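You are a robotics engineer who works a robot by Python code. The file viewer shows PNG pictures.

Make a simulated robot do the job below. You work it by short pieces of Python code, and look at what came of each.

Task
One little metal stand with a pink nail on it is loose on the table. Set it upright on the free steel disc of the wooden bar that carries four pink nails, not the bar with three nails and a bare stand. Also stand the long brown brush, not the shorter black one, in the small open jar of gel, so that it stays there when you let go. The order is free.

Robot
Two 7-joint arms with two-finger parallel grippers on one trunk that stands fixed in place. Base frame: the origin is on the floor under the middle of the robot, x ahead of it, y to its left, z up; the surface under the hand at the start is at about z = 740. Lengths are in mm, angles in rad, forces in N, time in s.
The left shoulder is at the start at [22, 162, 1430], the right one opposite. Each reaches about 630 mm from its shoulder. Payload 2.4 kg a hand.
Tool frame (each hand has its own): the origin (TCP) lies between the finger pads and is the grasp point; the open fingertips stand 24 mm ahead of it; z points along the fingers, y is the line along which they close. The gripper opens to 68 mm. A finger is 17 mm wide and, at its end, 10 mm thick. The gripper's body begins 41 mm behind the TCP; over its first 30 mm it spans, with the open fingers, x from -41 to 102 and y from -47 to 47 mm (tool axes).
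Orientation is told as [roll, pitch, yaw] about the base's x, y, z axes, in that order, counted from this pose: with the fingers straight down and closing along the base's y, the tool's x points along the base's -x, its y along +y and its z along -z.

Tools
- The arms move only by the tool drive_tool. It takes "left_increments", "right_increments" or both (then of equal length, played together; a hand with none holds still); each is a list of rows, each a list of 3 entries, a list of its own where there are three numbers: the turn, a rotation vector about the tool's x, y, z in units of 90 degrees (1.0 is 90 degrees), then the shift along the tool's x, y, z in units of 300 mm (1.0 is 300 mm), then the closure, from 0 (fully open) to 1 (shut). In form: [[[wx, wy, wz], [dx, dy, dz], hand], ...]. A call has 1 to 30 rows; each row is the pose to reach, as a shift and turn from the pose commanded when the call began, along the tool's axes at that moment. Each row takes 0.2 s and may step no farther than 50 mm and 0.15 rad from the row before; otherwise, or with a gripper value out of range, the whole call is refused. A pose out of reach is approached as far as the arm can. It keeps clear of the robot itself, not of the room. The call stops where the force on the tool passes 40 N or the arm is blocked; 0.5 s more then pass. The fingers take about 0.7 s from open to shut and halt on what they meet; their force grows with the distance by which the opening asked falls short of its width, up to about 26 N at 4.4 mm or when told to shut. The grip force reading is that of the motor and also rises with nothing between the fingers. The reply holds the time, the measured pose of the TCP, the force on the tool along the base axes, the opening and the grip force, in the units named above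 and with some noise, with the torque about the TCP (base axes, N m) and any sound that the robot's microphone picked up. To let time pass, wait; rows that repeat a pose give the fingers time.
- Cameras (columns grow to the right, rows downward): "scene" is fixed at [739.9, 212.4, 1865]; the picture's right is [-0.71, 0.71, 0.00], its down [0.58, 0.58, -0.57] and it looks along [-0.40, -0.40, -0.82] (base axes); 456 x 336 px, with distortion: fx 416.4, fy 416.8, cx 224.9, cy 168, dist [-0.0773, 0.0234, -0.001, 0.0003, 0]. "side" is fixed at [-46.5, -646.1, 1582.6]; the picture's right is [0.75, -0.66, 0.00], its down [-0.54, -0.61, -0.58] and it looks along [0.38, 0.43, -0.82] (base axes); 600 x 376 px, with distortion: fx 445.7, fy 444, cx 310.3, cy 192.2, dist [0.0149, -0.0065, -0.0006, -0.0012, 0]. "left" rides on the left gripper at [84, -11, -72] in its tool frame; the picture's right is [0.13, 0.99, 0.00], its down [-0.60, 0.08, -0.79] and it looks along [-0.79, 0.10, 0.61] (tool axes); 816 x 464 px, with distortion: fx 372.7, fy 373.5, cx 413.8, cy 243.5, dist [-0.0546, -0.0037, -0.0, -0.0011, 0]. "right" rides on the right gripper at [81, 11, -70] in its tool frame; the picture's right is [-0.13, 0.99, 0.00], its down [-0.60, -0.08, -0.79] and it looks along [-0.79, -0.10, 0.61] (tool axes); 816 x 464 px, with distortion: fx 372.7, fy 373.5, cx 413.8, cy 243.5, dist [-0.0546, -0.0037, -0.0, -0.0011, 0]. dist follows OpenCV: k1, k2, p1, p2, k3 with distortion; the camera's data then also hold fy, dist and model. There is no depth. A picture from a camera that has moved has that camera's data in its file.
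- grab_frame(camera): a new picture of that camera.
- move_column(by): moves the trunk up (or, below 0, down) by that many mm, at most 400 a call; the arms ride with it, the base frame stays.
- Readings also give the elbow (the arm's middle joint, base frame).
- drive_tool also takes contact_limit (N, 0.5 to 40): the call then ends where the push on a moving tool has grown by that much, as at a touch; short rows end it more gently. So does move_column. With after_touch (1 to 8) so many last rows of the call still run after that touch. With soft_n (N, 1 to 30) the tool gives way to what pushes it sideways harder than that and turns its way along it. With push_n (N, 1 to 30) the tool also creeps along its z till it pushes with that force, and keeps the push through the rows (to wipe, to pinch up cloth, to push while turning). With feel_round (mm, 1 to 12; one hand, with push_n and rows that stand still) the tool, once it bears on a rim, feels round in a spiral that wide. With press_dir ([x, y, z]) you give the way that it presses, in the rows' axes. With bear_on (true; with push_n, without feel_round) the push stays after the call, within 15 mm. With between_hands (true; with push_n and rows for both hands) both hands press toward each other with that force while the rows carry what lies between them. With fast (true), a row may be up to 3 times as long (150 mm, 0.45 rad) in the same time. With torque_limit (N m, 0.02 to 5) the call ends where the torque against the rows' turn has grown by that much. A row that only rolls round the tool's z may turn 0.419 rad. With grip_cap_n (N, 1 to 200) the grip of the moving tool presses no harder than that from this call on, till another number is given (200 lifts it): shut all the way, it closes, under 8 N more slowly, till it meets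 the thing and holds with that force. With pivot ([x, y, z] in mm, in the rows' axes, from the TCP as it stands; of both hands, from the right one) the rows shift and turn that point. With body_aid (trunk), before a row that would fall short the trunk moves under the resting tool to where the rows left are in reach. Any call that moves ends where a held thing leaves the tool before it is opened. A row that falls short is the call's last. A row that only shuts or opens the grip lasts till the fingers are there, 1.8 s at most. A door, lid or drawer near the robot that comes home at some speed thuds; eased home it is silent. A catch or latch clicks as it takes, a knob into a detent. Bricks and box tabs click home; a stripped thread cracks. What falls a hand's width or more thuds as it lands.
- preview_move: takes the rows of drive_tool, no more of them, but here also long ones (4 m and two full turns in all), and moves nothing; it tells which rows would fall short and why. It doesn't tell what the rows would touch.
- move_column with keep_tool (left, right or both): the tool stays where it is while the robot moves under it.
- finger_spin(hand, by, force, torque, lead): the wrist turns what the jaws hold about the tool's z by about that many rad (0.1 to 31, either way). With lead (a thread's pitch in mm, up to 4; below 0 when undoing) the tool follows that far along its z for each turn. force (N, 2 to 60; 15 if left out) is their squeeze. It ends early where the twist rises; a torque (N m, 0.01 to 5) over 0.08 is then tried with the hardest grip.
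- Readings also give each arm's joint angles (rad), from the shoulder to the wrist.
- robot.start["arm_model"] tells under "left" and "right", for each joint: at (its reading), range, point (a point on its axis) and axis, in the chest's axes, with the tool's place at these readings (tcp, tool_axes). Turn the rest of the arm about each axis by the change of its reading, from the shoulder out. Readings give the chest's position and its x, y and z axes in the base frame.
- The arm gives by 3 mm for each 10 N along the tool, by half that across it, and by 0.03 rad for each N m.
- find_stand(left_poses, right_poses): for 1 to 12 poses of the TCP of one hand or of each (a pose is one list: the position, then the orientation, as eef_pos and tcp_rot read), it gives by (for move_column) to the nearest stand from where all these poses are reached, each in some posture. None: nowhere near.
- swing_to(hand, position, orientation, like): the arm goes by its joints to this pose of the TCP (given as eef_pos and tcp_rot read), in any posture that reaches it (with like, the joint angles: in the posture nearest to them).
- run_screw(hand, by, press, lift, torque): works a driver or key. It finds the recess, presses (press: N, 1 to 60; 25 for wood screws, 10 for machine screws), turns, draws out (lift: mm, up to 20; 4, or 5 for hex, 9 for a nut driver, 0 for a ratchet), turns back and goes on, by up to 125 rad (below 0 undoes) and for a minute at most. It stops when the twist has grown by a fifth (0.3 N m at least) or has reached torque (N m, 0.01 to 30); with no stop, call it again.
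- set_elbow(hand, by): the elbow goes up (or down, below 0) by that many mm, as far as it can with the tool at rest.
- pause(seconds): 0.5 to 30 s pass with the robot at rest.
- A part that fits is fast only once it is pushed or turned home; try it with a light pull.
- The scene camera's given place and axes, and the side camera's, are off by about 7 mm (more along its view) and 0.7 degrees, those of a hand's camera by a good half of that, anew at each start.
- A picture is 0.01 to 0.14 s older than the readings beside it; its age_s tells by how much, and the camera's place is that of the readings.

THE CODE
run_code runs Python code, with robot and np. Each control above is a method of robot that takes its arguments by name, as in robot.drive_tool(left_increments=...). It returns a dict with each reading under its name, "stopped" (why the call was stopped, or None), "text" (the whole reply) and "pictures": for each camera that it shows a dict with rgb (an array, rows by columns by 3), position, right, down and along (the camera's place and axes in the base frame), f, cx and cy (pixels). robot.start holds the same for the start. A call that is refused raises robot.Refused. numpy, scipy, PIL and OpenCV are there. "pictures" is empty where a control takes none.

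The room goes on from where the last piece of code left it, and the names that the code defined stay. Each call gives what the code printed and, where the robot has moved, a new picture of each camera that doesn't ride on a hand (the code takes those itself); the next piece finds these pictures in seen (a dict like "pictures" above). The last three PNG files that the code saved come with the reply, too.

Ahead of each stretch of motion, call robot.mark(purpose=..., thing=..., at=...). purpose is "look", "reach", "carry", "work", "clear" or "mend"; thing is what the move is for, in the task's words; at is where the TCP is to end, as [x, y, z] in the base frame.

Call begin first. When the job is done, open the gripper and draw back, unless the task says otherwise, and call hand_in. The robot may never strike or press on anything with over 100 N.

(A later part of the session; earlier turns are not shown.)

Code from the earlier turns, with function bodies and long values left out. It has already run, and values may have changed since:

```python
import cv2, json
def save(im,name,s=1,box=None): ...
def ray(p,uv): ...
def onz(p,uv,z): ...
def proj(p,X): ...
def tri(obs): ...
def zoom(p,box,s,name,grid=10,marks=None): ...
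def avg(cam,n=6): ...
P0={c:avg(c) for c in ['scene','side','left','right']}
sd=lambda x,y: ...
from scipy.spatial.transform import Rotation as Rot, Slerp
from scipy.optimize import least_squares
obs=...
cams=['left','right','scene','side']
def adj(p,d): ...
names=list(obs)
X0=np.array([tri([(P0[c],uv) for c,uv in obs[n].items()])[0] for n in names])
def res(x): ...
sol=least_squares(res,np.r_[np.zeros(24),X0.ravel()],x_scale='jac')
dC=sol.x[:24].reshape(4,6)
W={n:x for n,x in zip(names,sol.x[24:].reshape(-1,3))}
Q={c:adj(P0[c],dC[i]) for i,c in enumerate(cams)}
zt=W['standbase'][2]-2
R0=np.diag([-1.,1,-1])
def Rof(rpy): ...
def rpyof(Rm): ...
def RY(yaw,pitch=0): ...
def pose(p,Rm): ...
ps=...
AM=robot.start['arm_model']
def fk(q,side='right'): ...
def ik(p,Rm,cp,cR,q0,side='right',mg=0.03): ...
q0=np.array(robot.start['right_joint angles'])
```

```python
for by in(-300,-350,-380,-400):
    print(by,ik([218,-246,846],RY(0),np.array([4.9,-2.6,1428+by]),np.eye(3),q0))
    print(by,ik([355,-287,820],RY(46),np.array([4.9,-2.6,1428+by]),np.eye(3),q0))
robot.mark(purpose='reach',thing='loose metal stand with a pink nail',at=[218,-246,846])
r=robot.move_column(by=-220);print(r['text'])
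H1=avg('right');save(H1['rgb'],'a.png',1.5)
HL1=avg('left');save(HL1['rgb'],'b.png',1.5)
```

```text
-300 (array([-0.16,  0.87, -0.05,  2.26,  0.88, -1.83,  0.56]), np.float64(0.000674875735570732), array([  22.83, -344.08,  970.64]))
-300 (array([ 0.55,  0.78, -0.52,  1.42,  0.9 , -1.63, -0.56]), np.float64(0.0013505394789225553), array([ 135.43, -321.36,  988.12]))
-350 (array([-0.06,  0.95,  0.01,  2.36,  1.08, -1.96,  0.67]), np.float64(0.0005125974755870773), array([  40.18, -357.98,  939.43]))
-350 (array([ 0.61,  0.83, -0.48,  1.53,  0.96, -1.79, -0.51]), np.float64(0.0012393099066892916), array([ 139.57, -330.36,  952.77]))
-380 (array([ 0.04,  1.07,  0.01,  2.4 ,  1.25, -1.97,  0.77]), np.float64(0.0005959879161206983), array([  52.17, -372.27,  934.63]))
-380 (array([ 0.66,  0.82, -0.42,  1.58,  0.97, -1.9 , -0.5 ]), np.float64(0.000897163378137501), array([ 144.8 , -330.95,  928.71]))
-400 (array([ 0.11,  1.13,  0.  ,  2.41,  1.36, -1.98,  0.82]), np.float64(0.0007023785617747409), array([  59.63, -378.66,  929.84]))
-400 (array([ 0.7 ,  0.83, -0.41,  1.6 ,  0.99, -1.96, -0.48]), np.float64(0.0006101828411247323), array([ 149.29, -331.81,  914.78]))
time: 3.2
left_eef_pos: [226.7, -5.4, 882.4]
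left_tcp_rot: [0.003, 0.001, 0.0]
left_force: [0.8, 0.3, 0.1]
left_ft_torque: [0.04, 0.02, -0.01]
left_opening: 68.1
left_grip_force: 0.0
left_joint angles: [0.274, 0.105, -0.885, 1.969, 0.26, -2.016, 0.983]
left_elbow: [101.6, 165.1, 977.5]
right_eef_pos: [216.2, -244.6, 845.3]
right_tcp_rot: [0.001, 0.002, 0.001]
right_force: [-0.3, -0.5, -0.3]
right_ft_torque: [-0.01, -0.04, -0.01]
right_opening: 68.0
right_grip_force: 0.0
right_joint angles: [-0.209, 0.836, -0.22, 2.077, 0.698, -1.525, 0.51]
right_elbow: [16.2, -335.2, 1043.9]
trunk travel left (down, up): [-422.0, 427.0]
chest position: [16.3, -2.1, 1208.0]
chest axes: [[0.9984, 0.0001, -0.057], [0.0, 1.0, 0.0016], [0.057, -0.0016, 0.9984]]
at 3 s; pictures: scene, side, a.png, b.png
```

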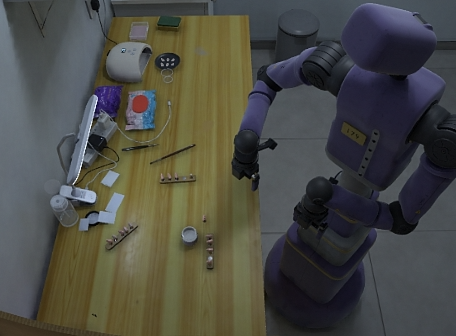

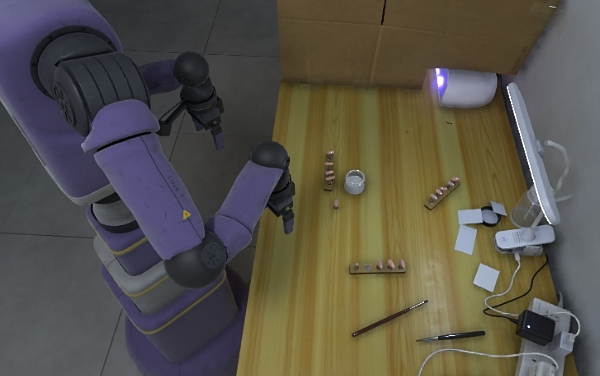

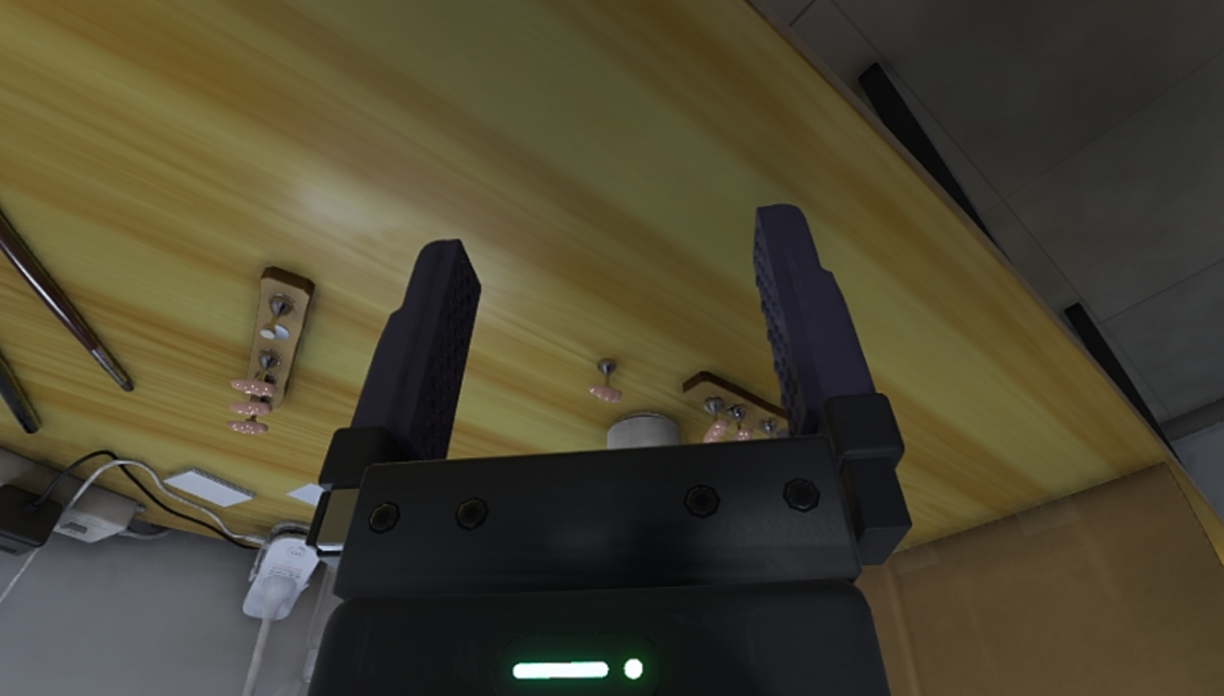

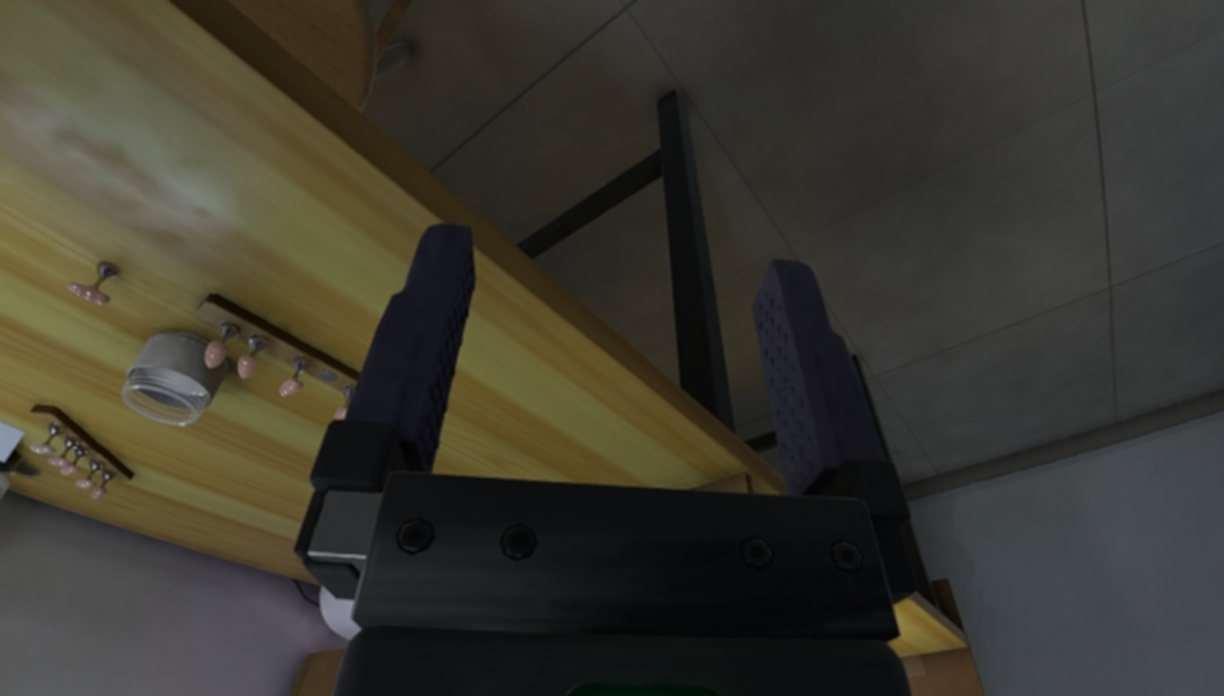

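```python
S1=r
zoom(H1,(380,225,530,305),9,'a.png')
zoom(HL1,(35,165,250,290),6,'b.png')
zoom(H1,(0,130,220,300),6,'c.png')
```

```text
at 3 s; pictures: a.png, b.png, c.png
```

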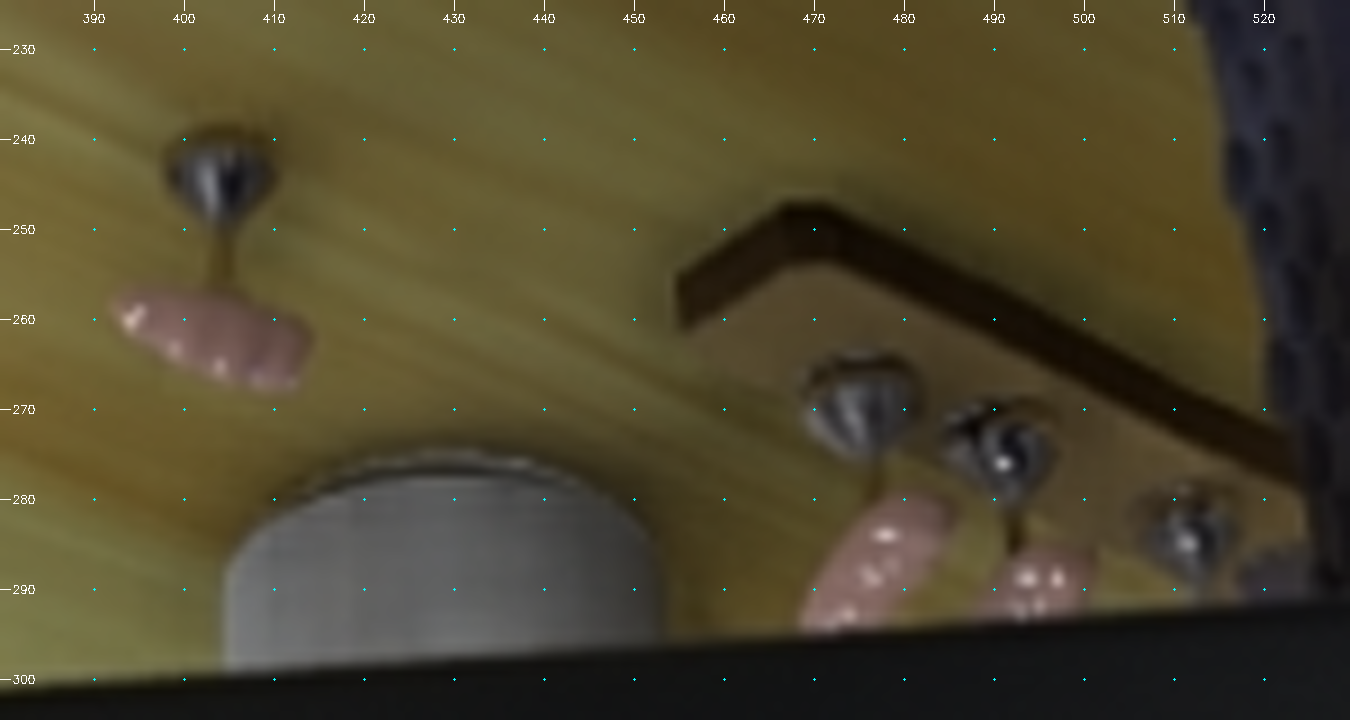

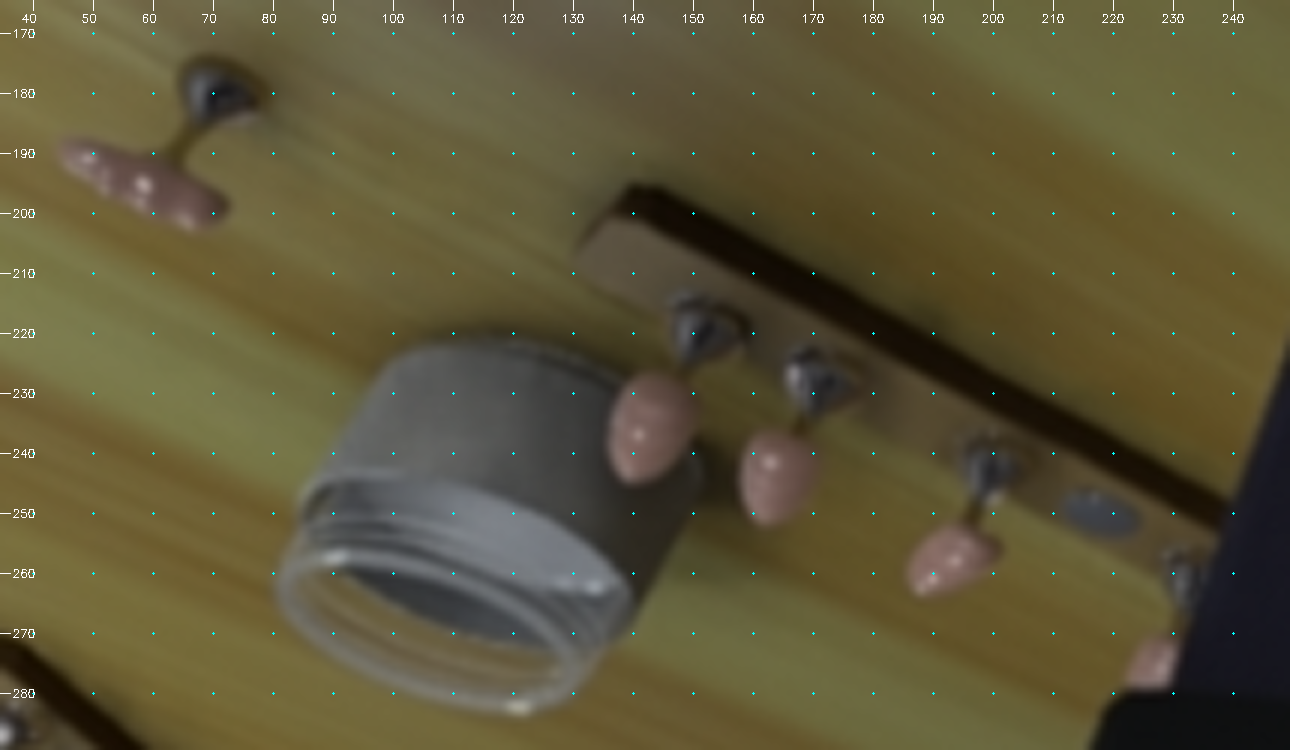

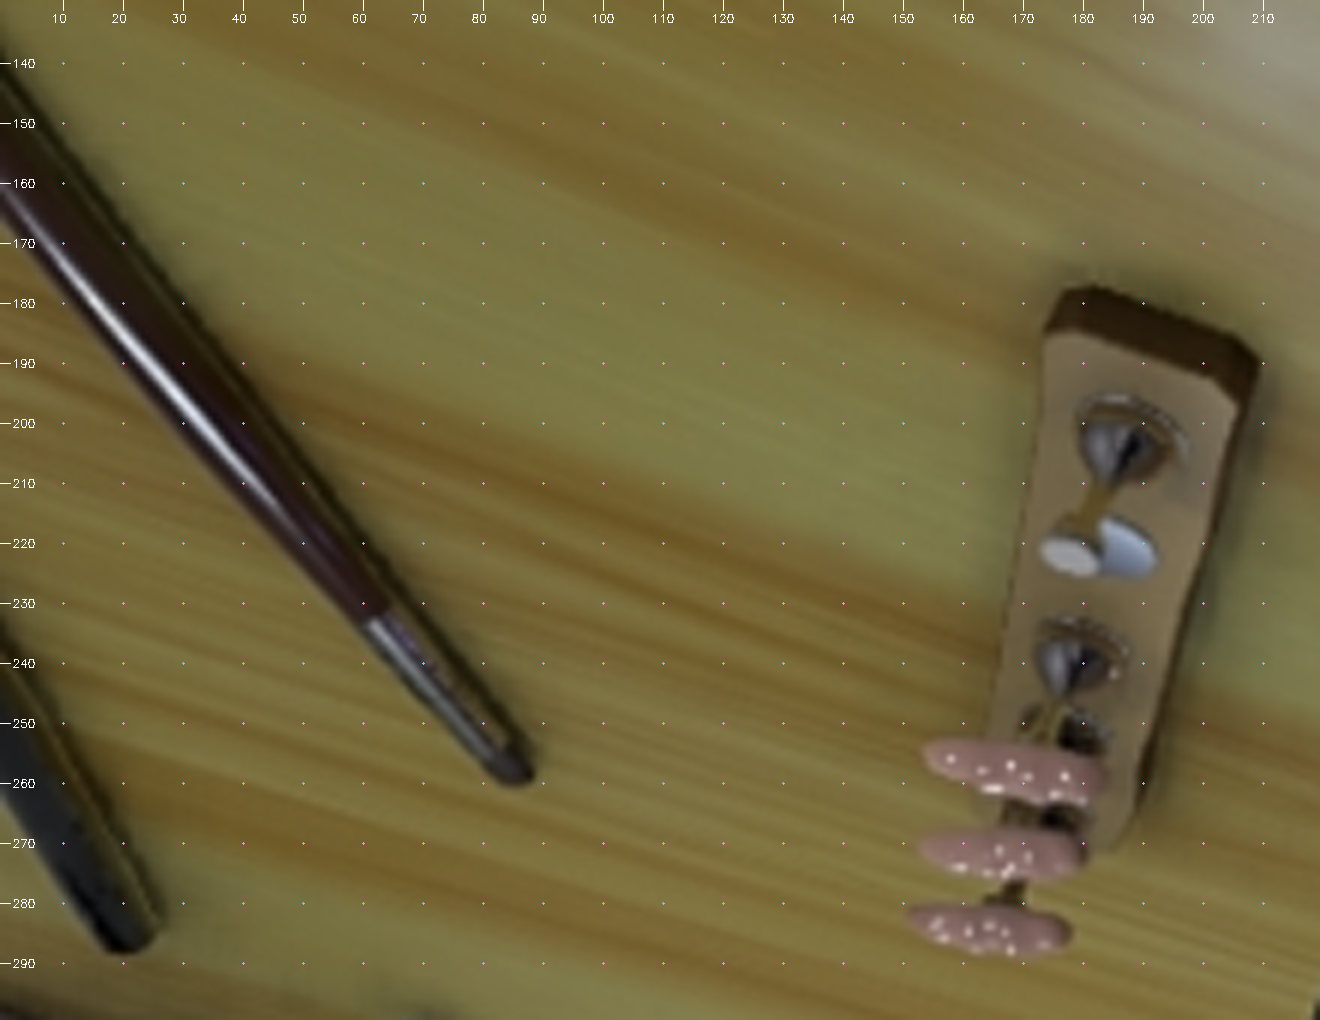

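```python
robot.mark(purpose='reach',thing='loose metal stand with a pink nail',at=[216,-245,845])
r=robot.move_column(by=-150,keep_tool='right');print(r['text'])
HL2=avg('left');save(HL2['rgb'],'b.png',1.5)
```

```text
time: 5.5
left_eef_pos: [226.4, -4.1, 757.4]
left_tcp_rot: [0.005, 0.001, 0.0]
left_force: [0.6, -0.3, -0.3]
left_ft_torque: [0.0, 0.03, 0.02]
left_opening: 68.1
left_grip_force: 0.0
left_joint angles: [0.351, 0.155, -0.967, 2.026, 0.309, -2.016, 1.084]
left_elbow: [118.4, 175.7, 850.3]
right_eef_pos: [216.3, -244.1, 844.8]
right_tcp_rot: [0.003, 0.0, -0.001]
right_force: [0.4, 0.0, 0.0]
right_ft_torque: [0.01, -0.02, 0.03]
right_opening: 68.0
right_grip_force: 0.1
right_joint angles: [-0.166, 1.018, 0.141, 2.494, 1.096, -1.88, 0.726]
right_elbow: [37.5, -368.1, 956.2]
right hand out of reach, approached as far as the arm can: row 1
trunk travel left (down, up): [-296.0, 553.0]
chest position: [31.7, -2.2, 1084.5]
chest axes: [[0.9928, 0.0002, -0.1195], [0.0, 1.0, 0.0017], [0.1195, -0.0017, 0.9928]]
at 5 s; pictures: scene, side, b.png
```

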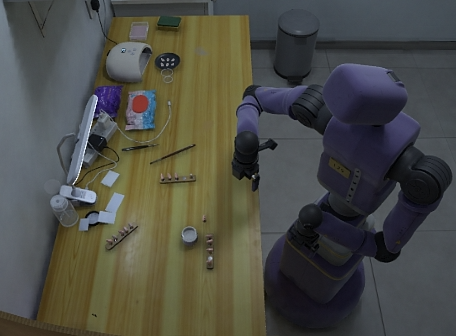

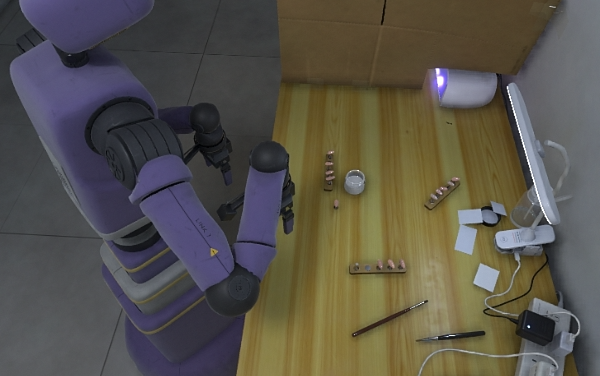

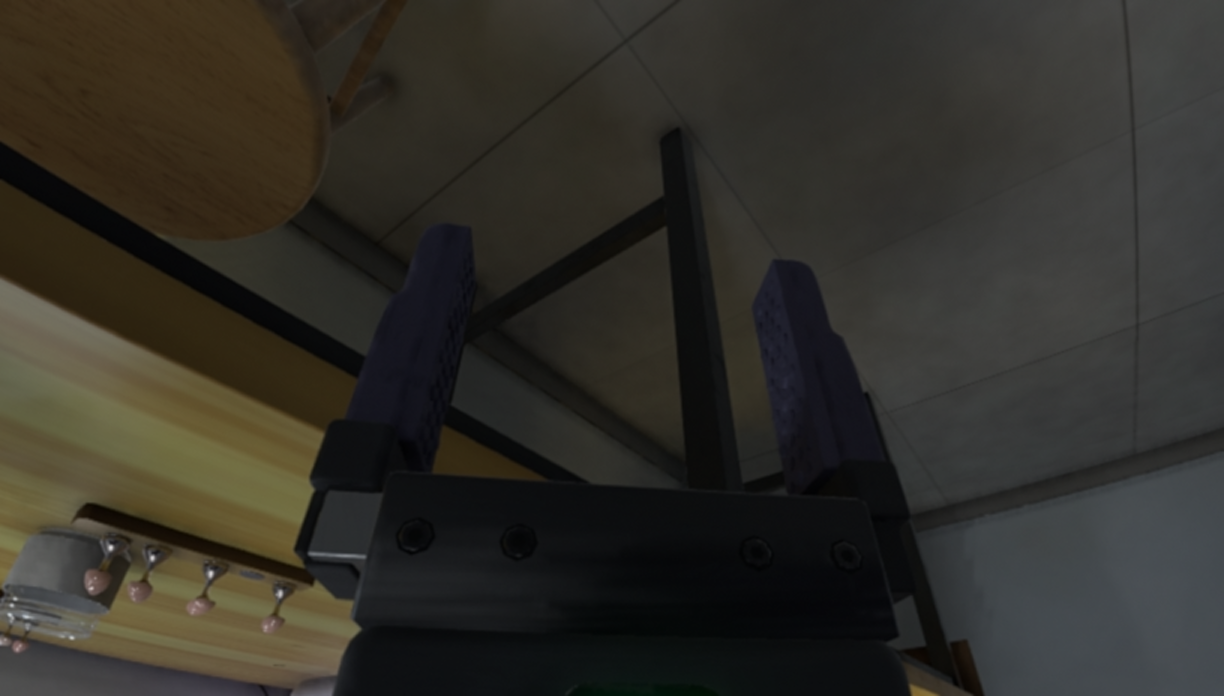

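```python
S2=r
g=robot.grab_frame(camera='right');print(g.keys(),g['text'],g['pictures']['right']['position'],H1['position'],HL1['position'],HL2['position'])
def chest(r): return np.array(r['chest position']),np.array(r['chest axes']).T
cp,cR=chest(r)
for k,v in ps.items():
    q,e,el=ik(v[:3],Rof(v[3:]),cp,cR,np.array(r['right_joint angles']));print('  ',k,q,round(e,1),el)
zoom(HL2,(0,325,220,440),6,'a.png')
```

```text
dict_keys(['stopped', 'text', 'taken', 'pictures']) taken [ 135.8 -234.2  913. ] [ 135.3 -235.2  914. ] [141.4 -17.4 953.5] [141.5 -15.8 827.1]
   stand [ 0.66  0.81 -0.64  1.48  0.93 -1.57 -0.45] 0.0 [ 158.47 -323.74  942.58]
   disc [ 0.97  0.36 -0.75  1.02  0.75 -1.59 -0.44] 0.0 [ 235.25 -228.5   946.51]
   discup [ 1.02  0.4  -0.72  1.16  0.78 -1.74 -0.38] 0.0 [ 238.79 -238.7   957.18]
   brush [-0.14  0.91  0.53  1.18  1.03 -1.17 -0.36] 0.0 [  35.55 -359.19  945.3 ]
   brush0 [ 0.34  1.05  0.01  0.8   1.03 -1.4  -0.37] 0.0 [  99.61 -370.31  973.54]
   jar [ 1.14  0.65 -0.95  1.04  1.34 -1.98  0.61] 0.0 [ 230.19 -289.58  990.05]
   jarup [ 1.6   0.48 -1.91  0.54  2.09 -1.98  0.35] 0.0 [ 270.67 -250.1  1055.39]
   jarb [ 0.92  0.43 -0.28  1.07  1.01 -1.77  1.7 ] 0.0 [ 224.65 -254.54  947.56]
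   jarc [ 1.09  0.64 -0.87  1.1   0.54 -1.74 -1.34] 0.0 [ 226.57 -287.98  981.26]
   jard [ 1.16  0.65 -1.    1.05  0.85 -1.98 -0.55] 0.0 [ 231.85 -288.87  992.37]
at 5 s; pictures: a.png
```

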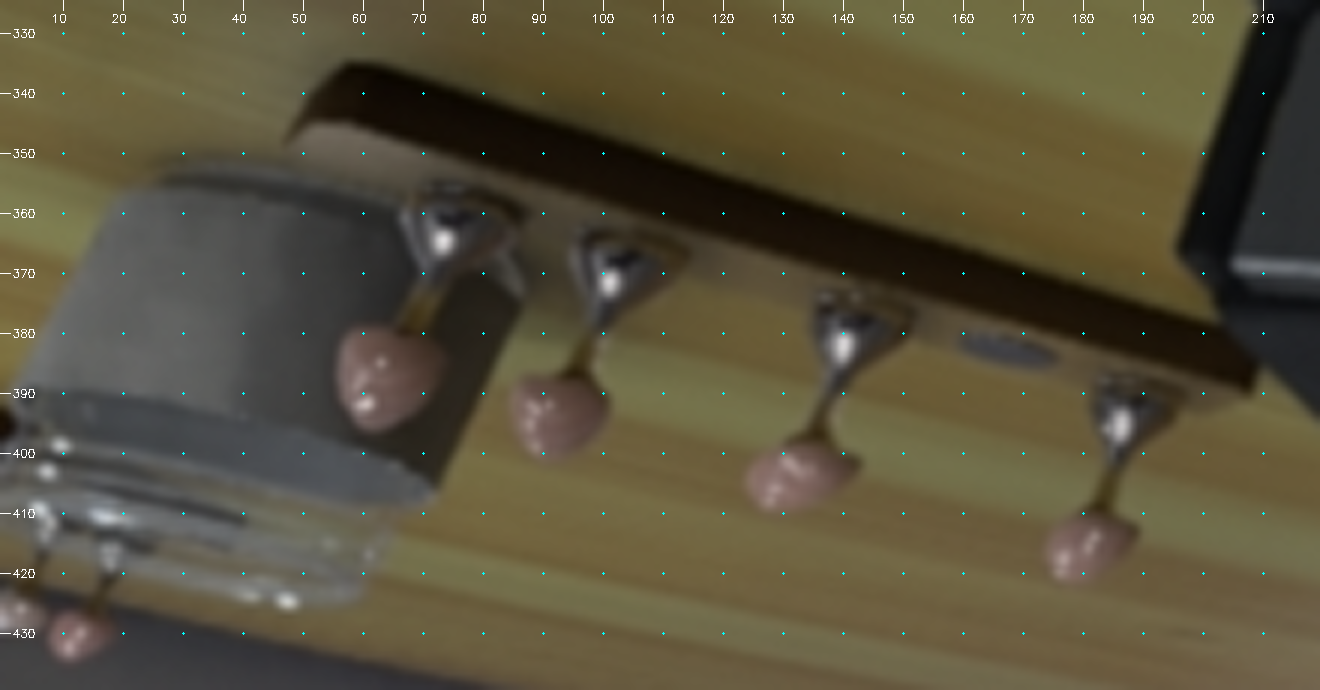

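```python
LOG=[]   # (reading, picture) pairs of the right hand
LOG+= [(robot.start,P0['right']),(S1,H1),(S2,avg('right'))]
cur=dict(p=np.array(S2['right_eef_pos']),R=Rof(S2['right_tcp_rot']),g=0.0)
def gap(mm): return float(np.clip(1-mm/68,0,1))
def torows(seq):
    return [[ (Rot.from_matrix(cur['R'].T@Rm).as_rotvec()/(np.pi/2)).tolist(), (cur['R'].T@(np.array(p)-cur['p'])/300).tolist(), float(g)] for p,Rm,g in seq]
def path(p,Rm=None,g=None,n=8,via=(),hold=0,rspan=(0,1),gspan=(0,1)):
    Rm=cur['R'] if Rm is None else Rm; g=cur['g'] if g is None else g
    C=np.array([cur['p']]+[np.array(v,float) for v in via]+[np.array(p,float)])
    rv=Rot.from_matrix(cur['R'].T@Rm).as_rotvec();seq=[]
    for i in range(1,n+1):
        t=i/n;s=t*t*(3-2*t);c=C.copy()
        while len(c)>1:c=c[:-1]*(1-s)+c[1:]*s
        sr=np.clip((s-rspan[0])/(rspan[1]-rspan[0]),0,1);sg=np.clip((t-gspan[0])/(gspan[1]-gspan[0]),0,1)
        seq.append((c[0],cur['R']@Rot.from_rotvec(rv*sr).as_matrix(),cur['g']+(g-cur['g'])*sg))
    return seq+[seq[-1]]*hold
def brief(r):
    print('\n'.join(l for l in r['text'].split('\n') if not l.startswith(('left_','trunk','chest axes'))))
def go(seq,**kw):
    global last
    r=robot.drive_tool(right_increments=torows(seq),**kw);last=r
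    cur['g']=seq[-1][2]
    if r['stopped']: cur['p']=np.array(r['right_eef_pos']);cur['R']=Rof(r['right_tcp_rot'])
    else: cur['p']=np.array(seq[-1][0],float);cur['R']=seq[-1][1]
    brief(r);print('stopped',r['stopped'],'cmd',cur['p'],np.round(rpyof(cur['R']),3).tolist())
    return r
def prev(seq): 
    t=robot.preview_move(right_increments=torows(seq))['text'];print(t);return t
seq=path([368,-273,812],RY(46),gap(40),n=10,hold=1)
prev(seq)
robot.mark(purpose='reach',thing='loose metal stand with a pink nail',at=[368,-273,812])
r=go(seq)
H3=avg('right');LOG.append((r,H3));save(H3['rgb'],'a.png',1.5);print(H3['position'])
```

```text
every row is in reach
time: 8.5
right_eef_pos: [368.5, -272.4, 812.1]
right_tcp_rot: [0.001, 0.006, 0.798]
right_force: [0.0, -0.5, 0.6]
right_ft_torque: [-0.01, -0.04, -0.01]
right_opening: 39.9
right_grip_force: 0.0
right_joint angles: [0.682, 0.881, -0.539, 1.667, 1.005, -1.751, -0.384]
right_elbow: [152.8, -337.7, 957.8]
right joints allow a turn about the tool's z of: [3.665, -2.618]
chest position: [33.6, -1.7, 1083.5]
stopped None cmd [ 368. -273.  812.] [0.0, 0.0, 0.803]
[ 302.2 -322.4  882. ]
at 9 s; pictures: scene, side, a.png
```

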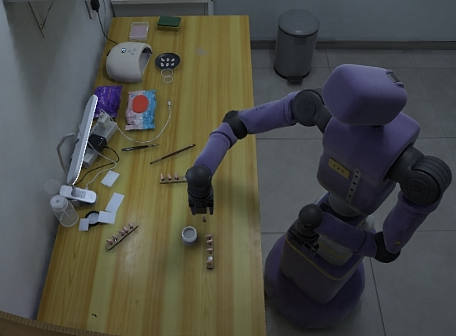

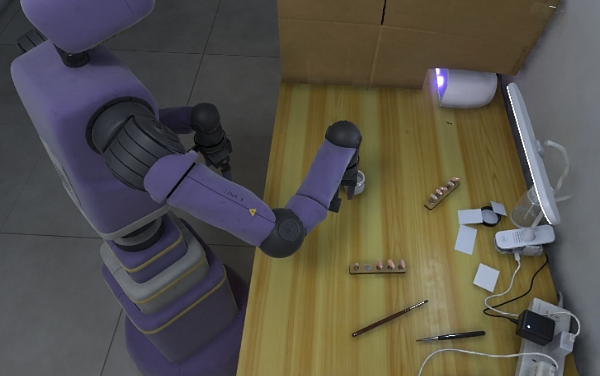

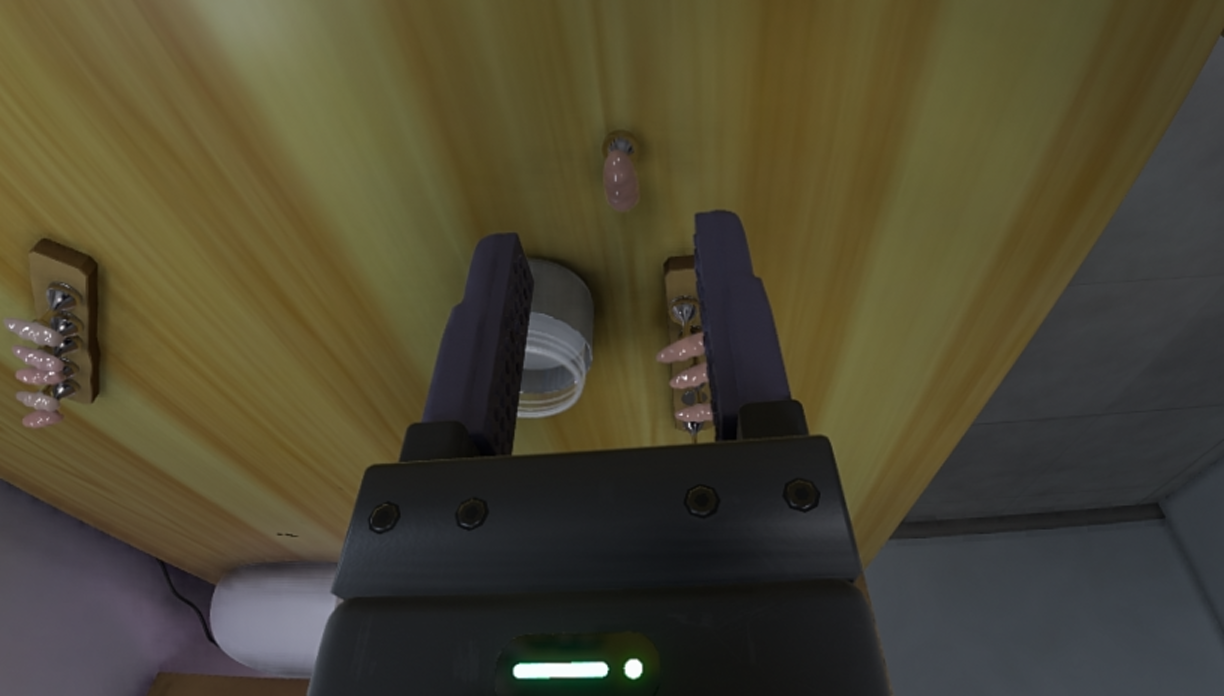

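```python
def bright(p,g=0.6):
    im=p['rgb'] if isinstance(p,dict) else p
    return (255*(im/255.)**g).astype(np.uint8)
zoom(bright(H3,.8),(380,75,450,150),14,'a.png',5)
zoom(bright(H3),(300,130,520,305),6,'b.png')
zoom(bright(H1),(255,125,565,225),4,'c.png')
```

```text
at 9 s; pictures: a.png, b.png, c.png
```

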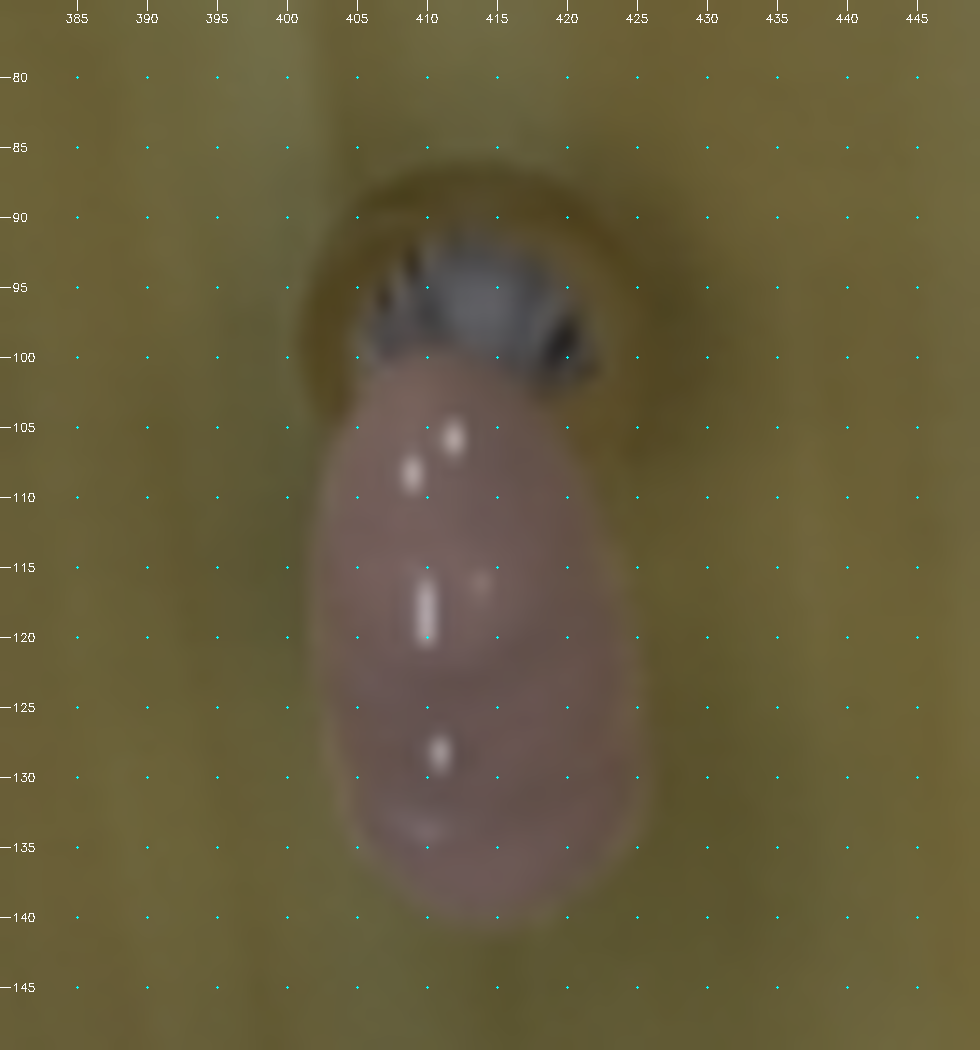

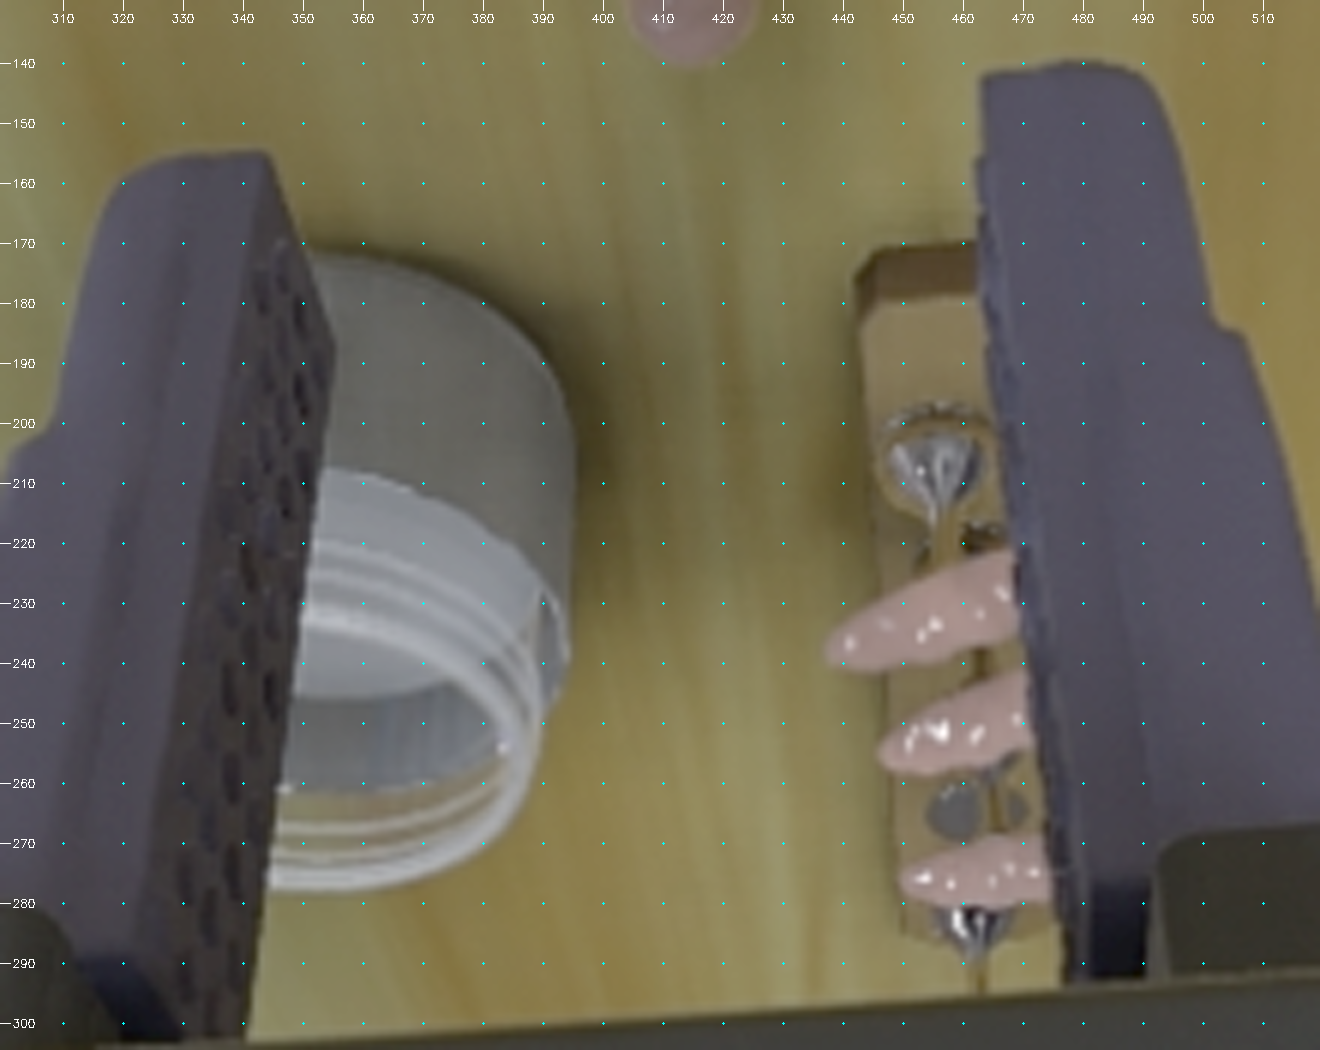

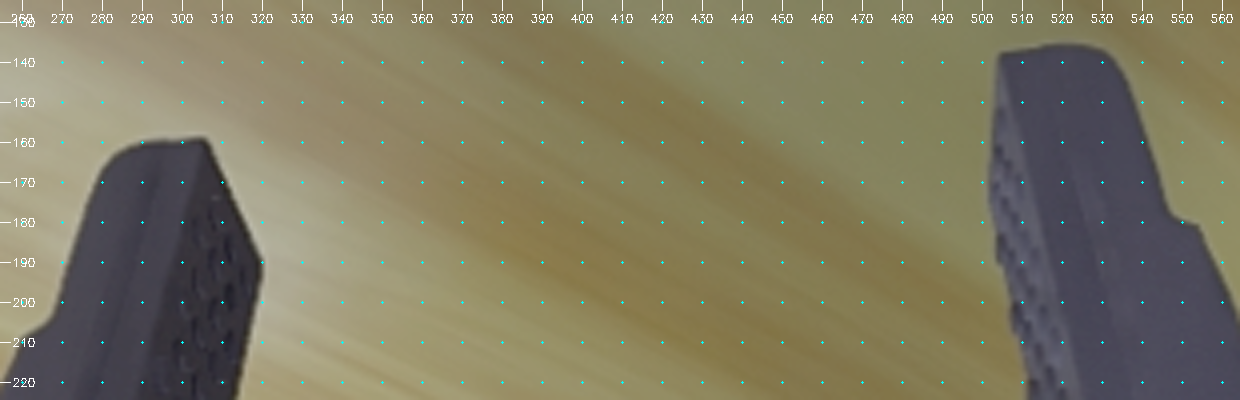

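```python
def camR(p): 
    M=np.stack([p['right'],p['down'],p['along']],1);u,s,vt=np.linalg.svd(M);return u@vt
for rr,p in LOG:
    Rt=Rof(rr['right_tcp_rot']);print(Rt.T@(p['position']-rr['right_eef_pos']),np.round((Rt.T@camR(p)).T,4).tolist())
Mr=Rot.from_matrix([Rof(rr['right_tcp_rot']).T@camR(p) for rr,p in LOG]).mean().as_matrix();Mt=np.array([81.,11,-70])
def adjc(p,d):   # offset in the camera's own frame
    q=dict(p);C=camR(p);q['position']=p['position']+C@d[:3];C2=C@Rot.from_rotvec(d[3:]).as_matrix()
    q['right'],q['down'],q['along']=C2.T;return q
TC=dict(H3);TC['position']=Mt;TC['right'],TC['down'],TC['along']=Mr.T
fing=[((1,-34),(306,158.7)),((1,34),(504.3,137.7)),((-1,-34),(320.3,190)),((-1,34),(501.7,171)),((1,-19.95),(343.7,154.7)),((1,19.95),(463,141.8)),((-1,-19.95),(355.3,187))]
for (s,y),uv in fing: print(proj(TC,[8.5*s,y,24])[0],uv)
IM={'L0':('left',P0['left']),'R0':('right',P0['right']),'S':('scene',P0['scene']),'D':('side',P0['side']),'R1':('right',H1),'L1':('left',HL1),'L2':('left',HL2),'R3':('right',H3)}
OB={n:{dict(left='L0',right='R0',scene='S',side='D')[c]:uv for c,uv in o.items()} for n,o in obs.items()}
OB['standbase'].update(R1=(404.1,243),L1=(71.3,179.3),R3=(413.2,98.5))
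OB['nail'].update(R1=(403.5,261.8),L1=(58.8,195.3),R3=(413.3,120.5))
OB['disc'].update(L1=(218,250),L2=(167.6,382.9),R3=(462.5,264.4))
OB['jarrim'].update(L1=(106.5,269.7))
OB['n3'].update(L1=(193,257.7),L2=(132.8,403.5))
OB['n2'].update(L1=(164,244),L2=(92.6,393.7))
OB['n1'].update(L1=(143,235.5),L2=(64,387))
OB['n5'].update(L2=(180.8,415.5))
OB['btip'].update(R1=(86.5,259.5))
OB['bare'].update(R1=(177.6,222))
OB['disc2'].update(R1=(184.3,220.5))
def bundle():
    global CAL,W,QI
    names=list(OB);ims=list(IM)
    X0=np.array([tri([(IM[i][1],uv) for i,uv in OB[n].items()])[0] for n in names])
    def unpack(x): return x[:24].reshape(4,6),x[24:26],x[26:26+6*len(ims)].reshape(-1,6),x[26+6*len(ims):].reshape(-1,3)
    def res(x,show=False):
        d,f,e,X=unpack(x);r=[]
        for i,c in enumerate(cams):
            s=(2.5,0.005) if i<2 else (5,0.008);r+=list(d[i,:3]/s[0])+list(d[i,3:]/s[1])
        r+=list(f/np.array([1,.5]));r+=list((e[:,:3]/0.5).ravel())+list((e[:,3:]/0.001).ravel())
        t=adjc(TC,d[1])
        for (s,y),uv in fing: r+=list((proj(t,[(8.5+f[0])*s,y,24+f[1]])[0]-uv)/(0.7 if s>0 else 1.2))
        for k,i in enumerate(ims):
            q=adjc(IM[i][1],d[cams.index(IM[i][0])]+e[k]);js=[j for j,n in enumerate(names) if i in OB[n]]
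            if not js: continue
            er=proj(q,X[js])-np.array([OB[names[j]][i] for j in js]);r+=list(er.ravel()/0.5)
            if show: print(i,'rms',round(float(np.sqrt((er**2).mean())),2),e[k,:3])
        return np.array(r)
    s=least_squares(res,np.r_[np.zeros(26+6*len(ims)),X0.ravel()],x_scale='jac',loss='soft_l1',f_scale=2)
    d,f,e,X=unpack(s.x);res(s.x,True);CAL=dict(zip(cams,d));W=dict(zip(names,X))
    QI={i:adjc(IM[i][1],CAL[IM[i][0]]+e[k]) for k,i in enumerate(ims)}
    sdv=np.sqrt(np.diag(np.linalg.inv(s.jac.T@s.jac)))[26+6*len(ims):].reshape(-1,3)
    print(d[:,:3],np.degrees(d[:,3:]),f,s.cost)
    for n,v in zip(W,sdv): print(n,W[n],v)
bundle()
```

```text
[ 82.29  12.25 -67.59] [[-0.1277, 0.9918, 0.0006], [-0.6047, -0.0774, -0.7927], [-0.7861, -0.1016, 0.6096]]
[ 81.03   9.55 -68.53] [[-0.13, 0.9915, -0.0006], [-0.6031, -0.0796, -0.7937], [-0.787, -0.1028, 0.6083]]
[ 80.51  10.02 -68.17] [[-0.126, 0.992, 0.0017], [-0.6046, -0.0754, -0.793], [-0.7865, -0.1009, 0.6093]]
[ 82.5   12.63 -69.39] [[-0.1273, 0.9919, 0.0023], [-0.604, -0.0757, -0.7934], [-0.7868, -0.1024, 0.6087]]
[303.91 158.33] (306, 158.7)
[519.78 136.  ] (504.3, 137.7)
[320.82 195.58] (320.3, 190)
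[515.23 177.56] (501.7, 171)
[346.34 153.65] (343.7, 154.7)
[473.34 140.49] (463, 141.8)
[359.26 191.88] (355.3, 187)
L0 rms 0.24 [-0.11 -0.11 -0.13]
R0 rms 0.21 [-0.06 -0.25  0.14]
S rms 0.42 [-0.04 -0.04  0.03]
D rms 0.14 [ 0.02  0.01 -0.04]
R1 rms 0.24 [ 1.15  0.2  -0.1 ]
L1 rms 0.18 [0.42 0.23 0.16]
L2 rms 0.09 [-0.31 -0.15 -0.13]
R3 rms 0.26 [-0.51 -0.22 -0.26]
[[-0.51 -0.95 -3.25]
 [ 1.85  2.41 -8.71]
 [-3.96 -4.5   2.68]
 [ 1.63  0.56 -4.83]] [[ 0.36 -0.02 -0.11]
 [-0.02  0.22  0.08]
 [ 0.43 -0.42  0.24]
 [ 0.04  0.06 -0.15]] [-0.9   0.26] 33.47766740320414
standbase [ 367.96 -268.38  736.36] [0.79 0.68 1.25]
nail [ 367.63 -268.72  754.56] [0.79 0.66 1.2 ]
disc [ 441.98 -166.23  742.85] [0.86 0.9  1.11]
jarrim [ 439.24 -254.88  775.71] [1.03 0.89 1.31]
n3 [ 429.01 -178.81  762.5 ] [0.94 0.88 1.15]
n2 [ 411.63 -198.04  762.33] [0.9  0.86 1.15]
n1 [ 401.89 -211.93  762.34] [0.89 0.86 1.15]
n5 [ 455.97 -154.62  762.57] [1.1  0.96 1.2 ]
btip [ 350.9  -552.16  738.47] [1.3  1.32 1.72]
bbutt [ 189.82 -502.87  739.03] [1.37 1.49 2.93]
disc2 [ 310.81 -424.41  742.93] [1.02 0.98 1.46]
bare [ 292.37 -409.28  761.89] [0.94 0.92 1.35]
blk [ 273.1  -589.62  738.96] [1.32 1.62 2.18]
at 9 s; pictures: none, as the robot has not moved
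```

```python
fing_all=list(fing)
fing=[];bundle();fing=fing_all;bundle()
Sx=avg('scene');Dx=avg('side')
def toolpose(p):
    Rt=camR(p)@Mr.T;return p['position']-Rt@Mt,Rt
tp,tR=toolpose(H3);print(tp,rpyof(tR)*1000)
cor=[tp+tR@np.array([x,y,24]) for x in(-8.5,8.5) for y in(-30,-20,20,30)]
zoom(bright(Sx),(175,180,230,250),14,'a.png',5,proj(QI['S'],cor))
zoom(bright(Dx),(315,160,380,230),14,'b.png',5,proj(QI['D'],cor))
```

```text
L0 rms 0.24 [-0.14 -0.04 -0.1 ]
R0 rms 0.2 [-0.06 -0.19  0.13]
S rms 0.41 [-0.03 -0.04  0.03]
D rms 0.15 [ 0.01  0.01 -0.03]
R1 rms 0.21 [ 0.63  0.11 -0.13]
L1 rms 0.18 [0.45 0.14 0.16]
L2 rms 0.09 [-0.3  -0.24 -0.12]
R3 rms 0.25 [-0.39  0.02 -0.17]
[[-0.34 -4.31 -1.59]
 [ 3.21 -1.65 -7.02]
 [-3.44 -4.28  3.22]
 [ 1.26  0.95 -3.04]] [[ 0.47  0.04 -0.06]
 [ 0.02  0.12 -0.07]
 [ 0.38 -0.39  0.18]
 [-0.1   0.01 -0.18]] [0. 0.] 25.603443289214724
standbase [ 366.7  -268.02  731.81] [1.26 1.3  2.44]
nail [ 366.36 -268.31  750.06] [1.26 1.3  2.41]
disc [ 440.63 -165.8   738.37] [1.23 1.36 2.39]
jarrim [ 438.   -254.44  771.15] [1.4  1.43 2.48]
n3 [ 427.64 -178.34  758.06] [1.32 1.36 2.39]
n2 [ 410.29 -197.57  757.9 ] [1.3  1.35 2.39]
n1 [ 400.57 -211.45  757.91] [1.3  1.35 2.38]
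n5 [ 454.62 -154.19  758.09] [1.42 1.42 2.41]
btip [ 349.89 -552.16  734.6 ] [2.03 1.89 2.84]
bbutt [ 188.55 -502.92  735.05] [1.98 1.96 3.66]
disc2 [ 309.71 -424.2   738.78] [1.66 1.63 2.61]
bare [ 291.27 -409.    757.74] [1.59 1.59 2.53]
blk [ 272.08 -589.78  735.06] [2.13 2.1  3.21]
L0 rms 0.24 [-0.11 -0.11 -0.13]
R0 rms 0.21 [-0.06 -0.25  0.14]
S rms 0.42 [-0.04 -0.04  0.03]
D rms 0.14 [ 0.02  0.01 -0.04]
R1 rms 0.24 [ 1.15  0.2  -0.1 ]
L1 rms 0.18 [0.42 0.23 0.16]
L2 rms 0.09 [-0.31 -0.15 -0.13]
R3 rms 0.26 [-0.51 -0.22 -0.26]
[[-0.51 -0.95 -3.25]
 [ 1.85  2.41 -8.71]
 [-3.96 -4.5   2.68]
 [ 1.63  0.56 -4.83]] [[ 0.36 -0.02 -0.11]
 [-0.02  0.22  0.08]
 [ 0.43 -0.42  0.24]
 [ 0.04  0.06 -0.15]] [-0.9   0.26] 33.47766740320414
standbase [ 367.96 -268.38  736.36] [0.79 0.68 1.25]
nail [ 367.63 -268.72  754.56] [0.79 0.66 1.2 ]
disc [ 441.98 -166.23  742.85] [0.86 0.9  1.11]
jarrim [ 439.24 -254.88  775.71] [1.03 0.89 1.31]
n3 [ 429.01 -178.81  762.5 ] [0.94 0.88 1.15]
n2 [ 411.63 -198.04  762.33] [0.9  0.86 1.15]
n1 [ 401.89 -211.93  762.34] [0.89 0.86 1.15]
n5 [ 455.97 -154.62  762.57] [1.1  0.96 1.2 ]
btip [ 350.9  -552.16  738.47] [1.3  1.32 1.72]
bbutt [ 189.82 -502.87  739.03] [1.37 1.49 2.93]
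disc2 [ 310.81 -424.41  742.93] [1.02 0.98 1.46]
bare [ 292.37 -409.28  761.89] [0.94 0.92 1.35]
blk [ 273.1  -589.62  738.96] [1.32 1.62 2.18]
[ 366.34 -272.37  811.54] [ -0.35   5.8  798.44]
at 9 s; pictures: a.png, b.png
```

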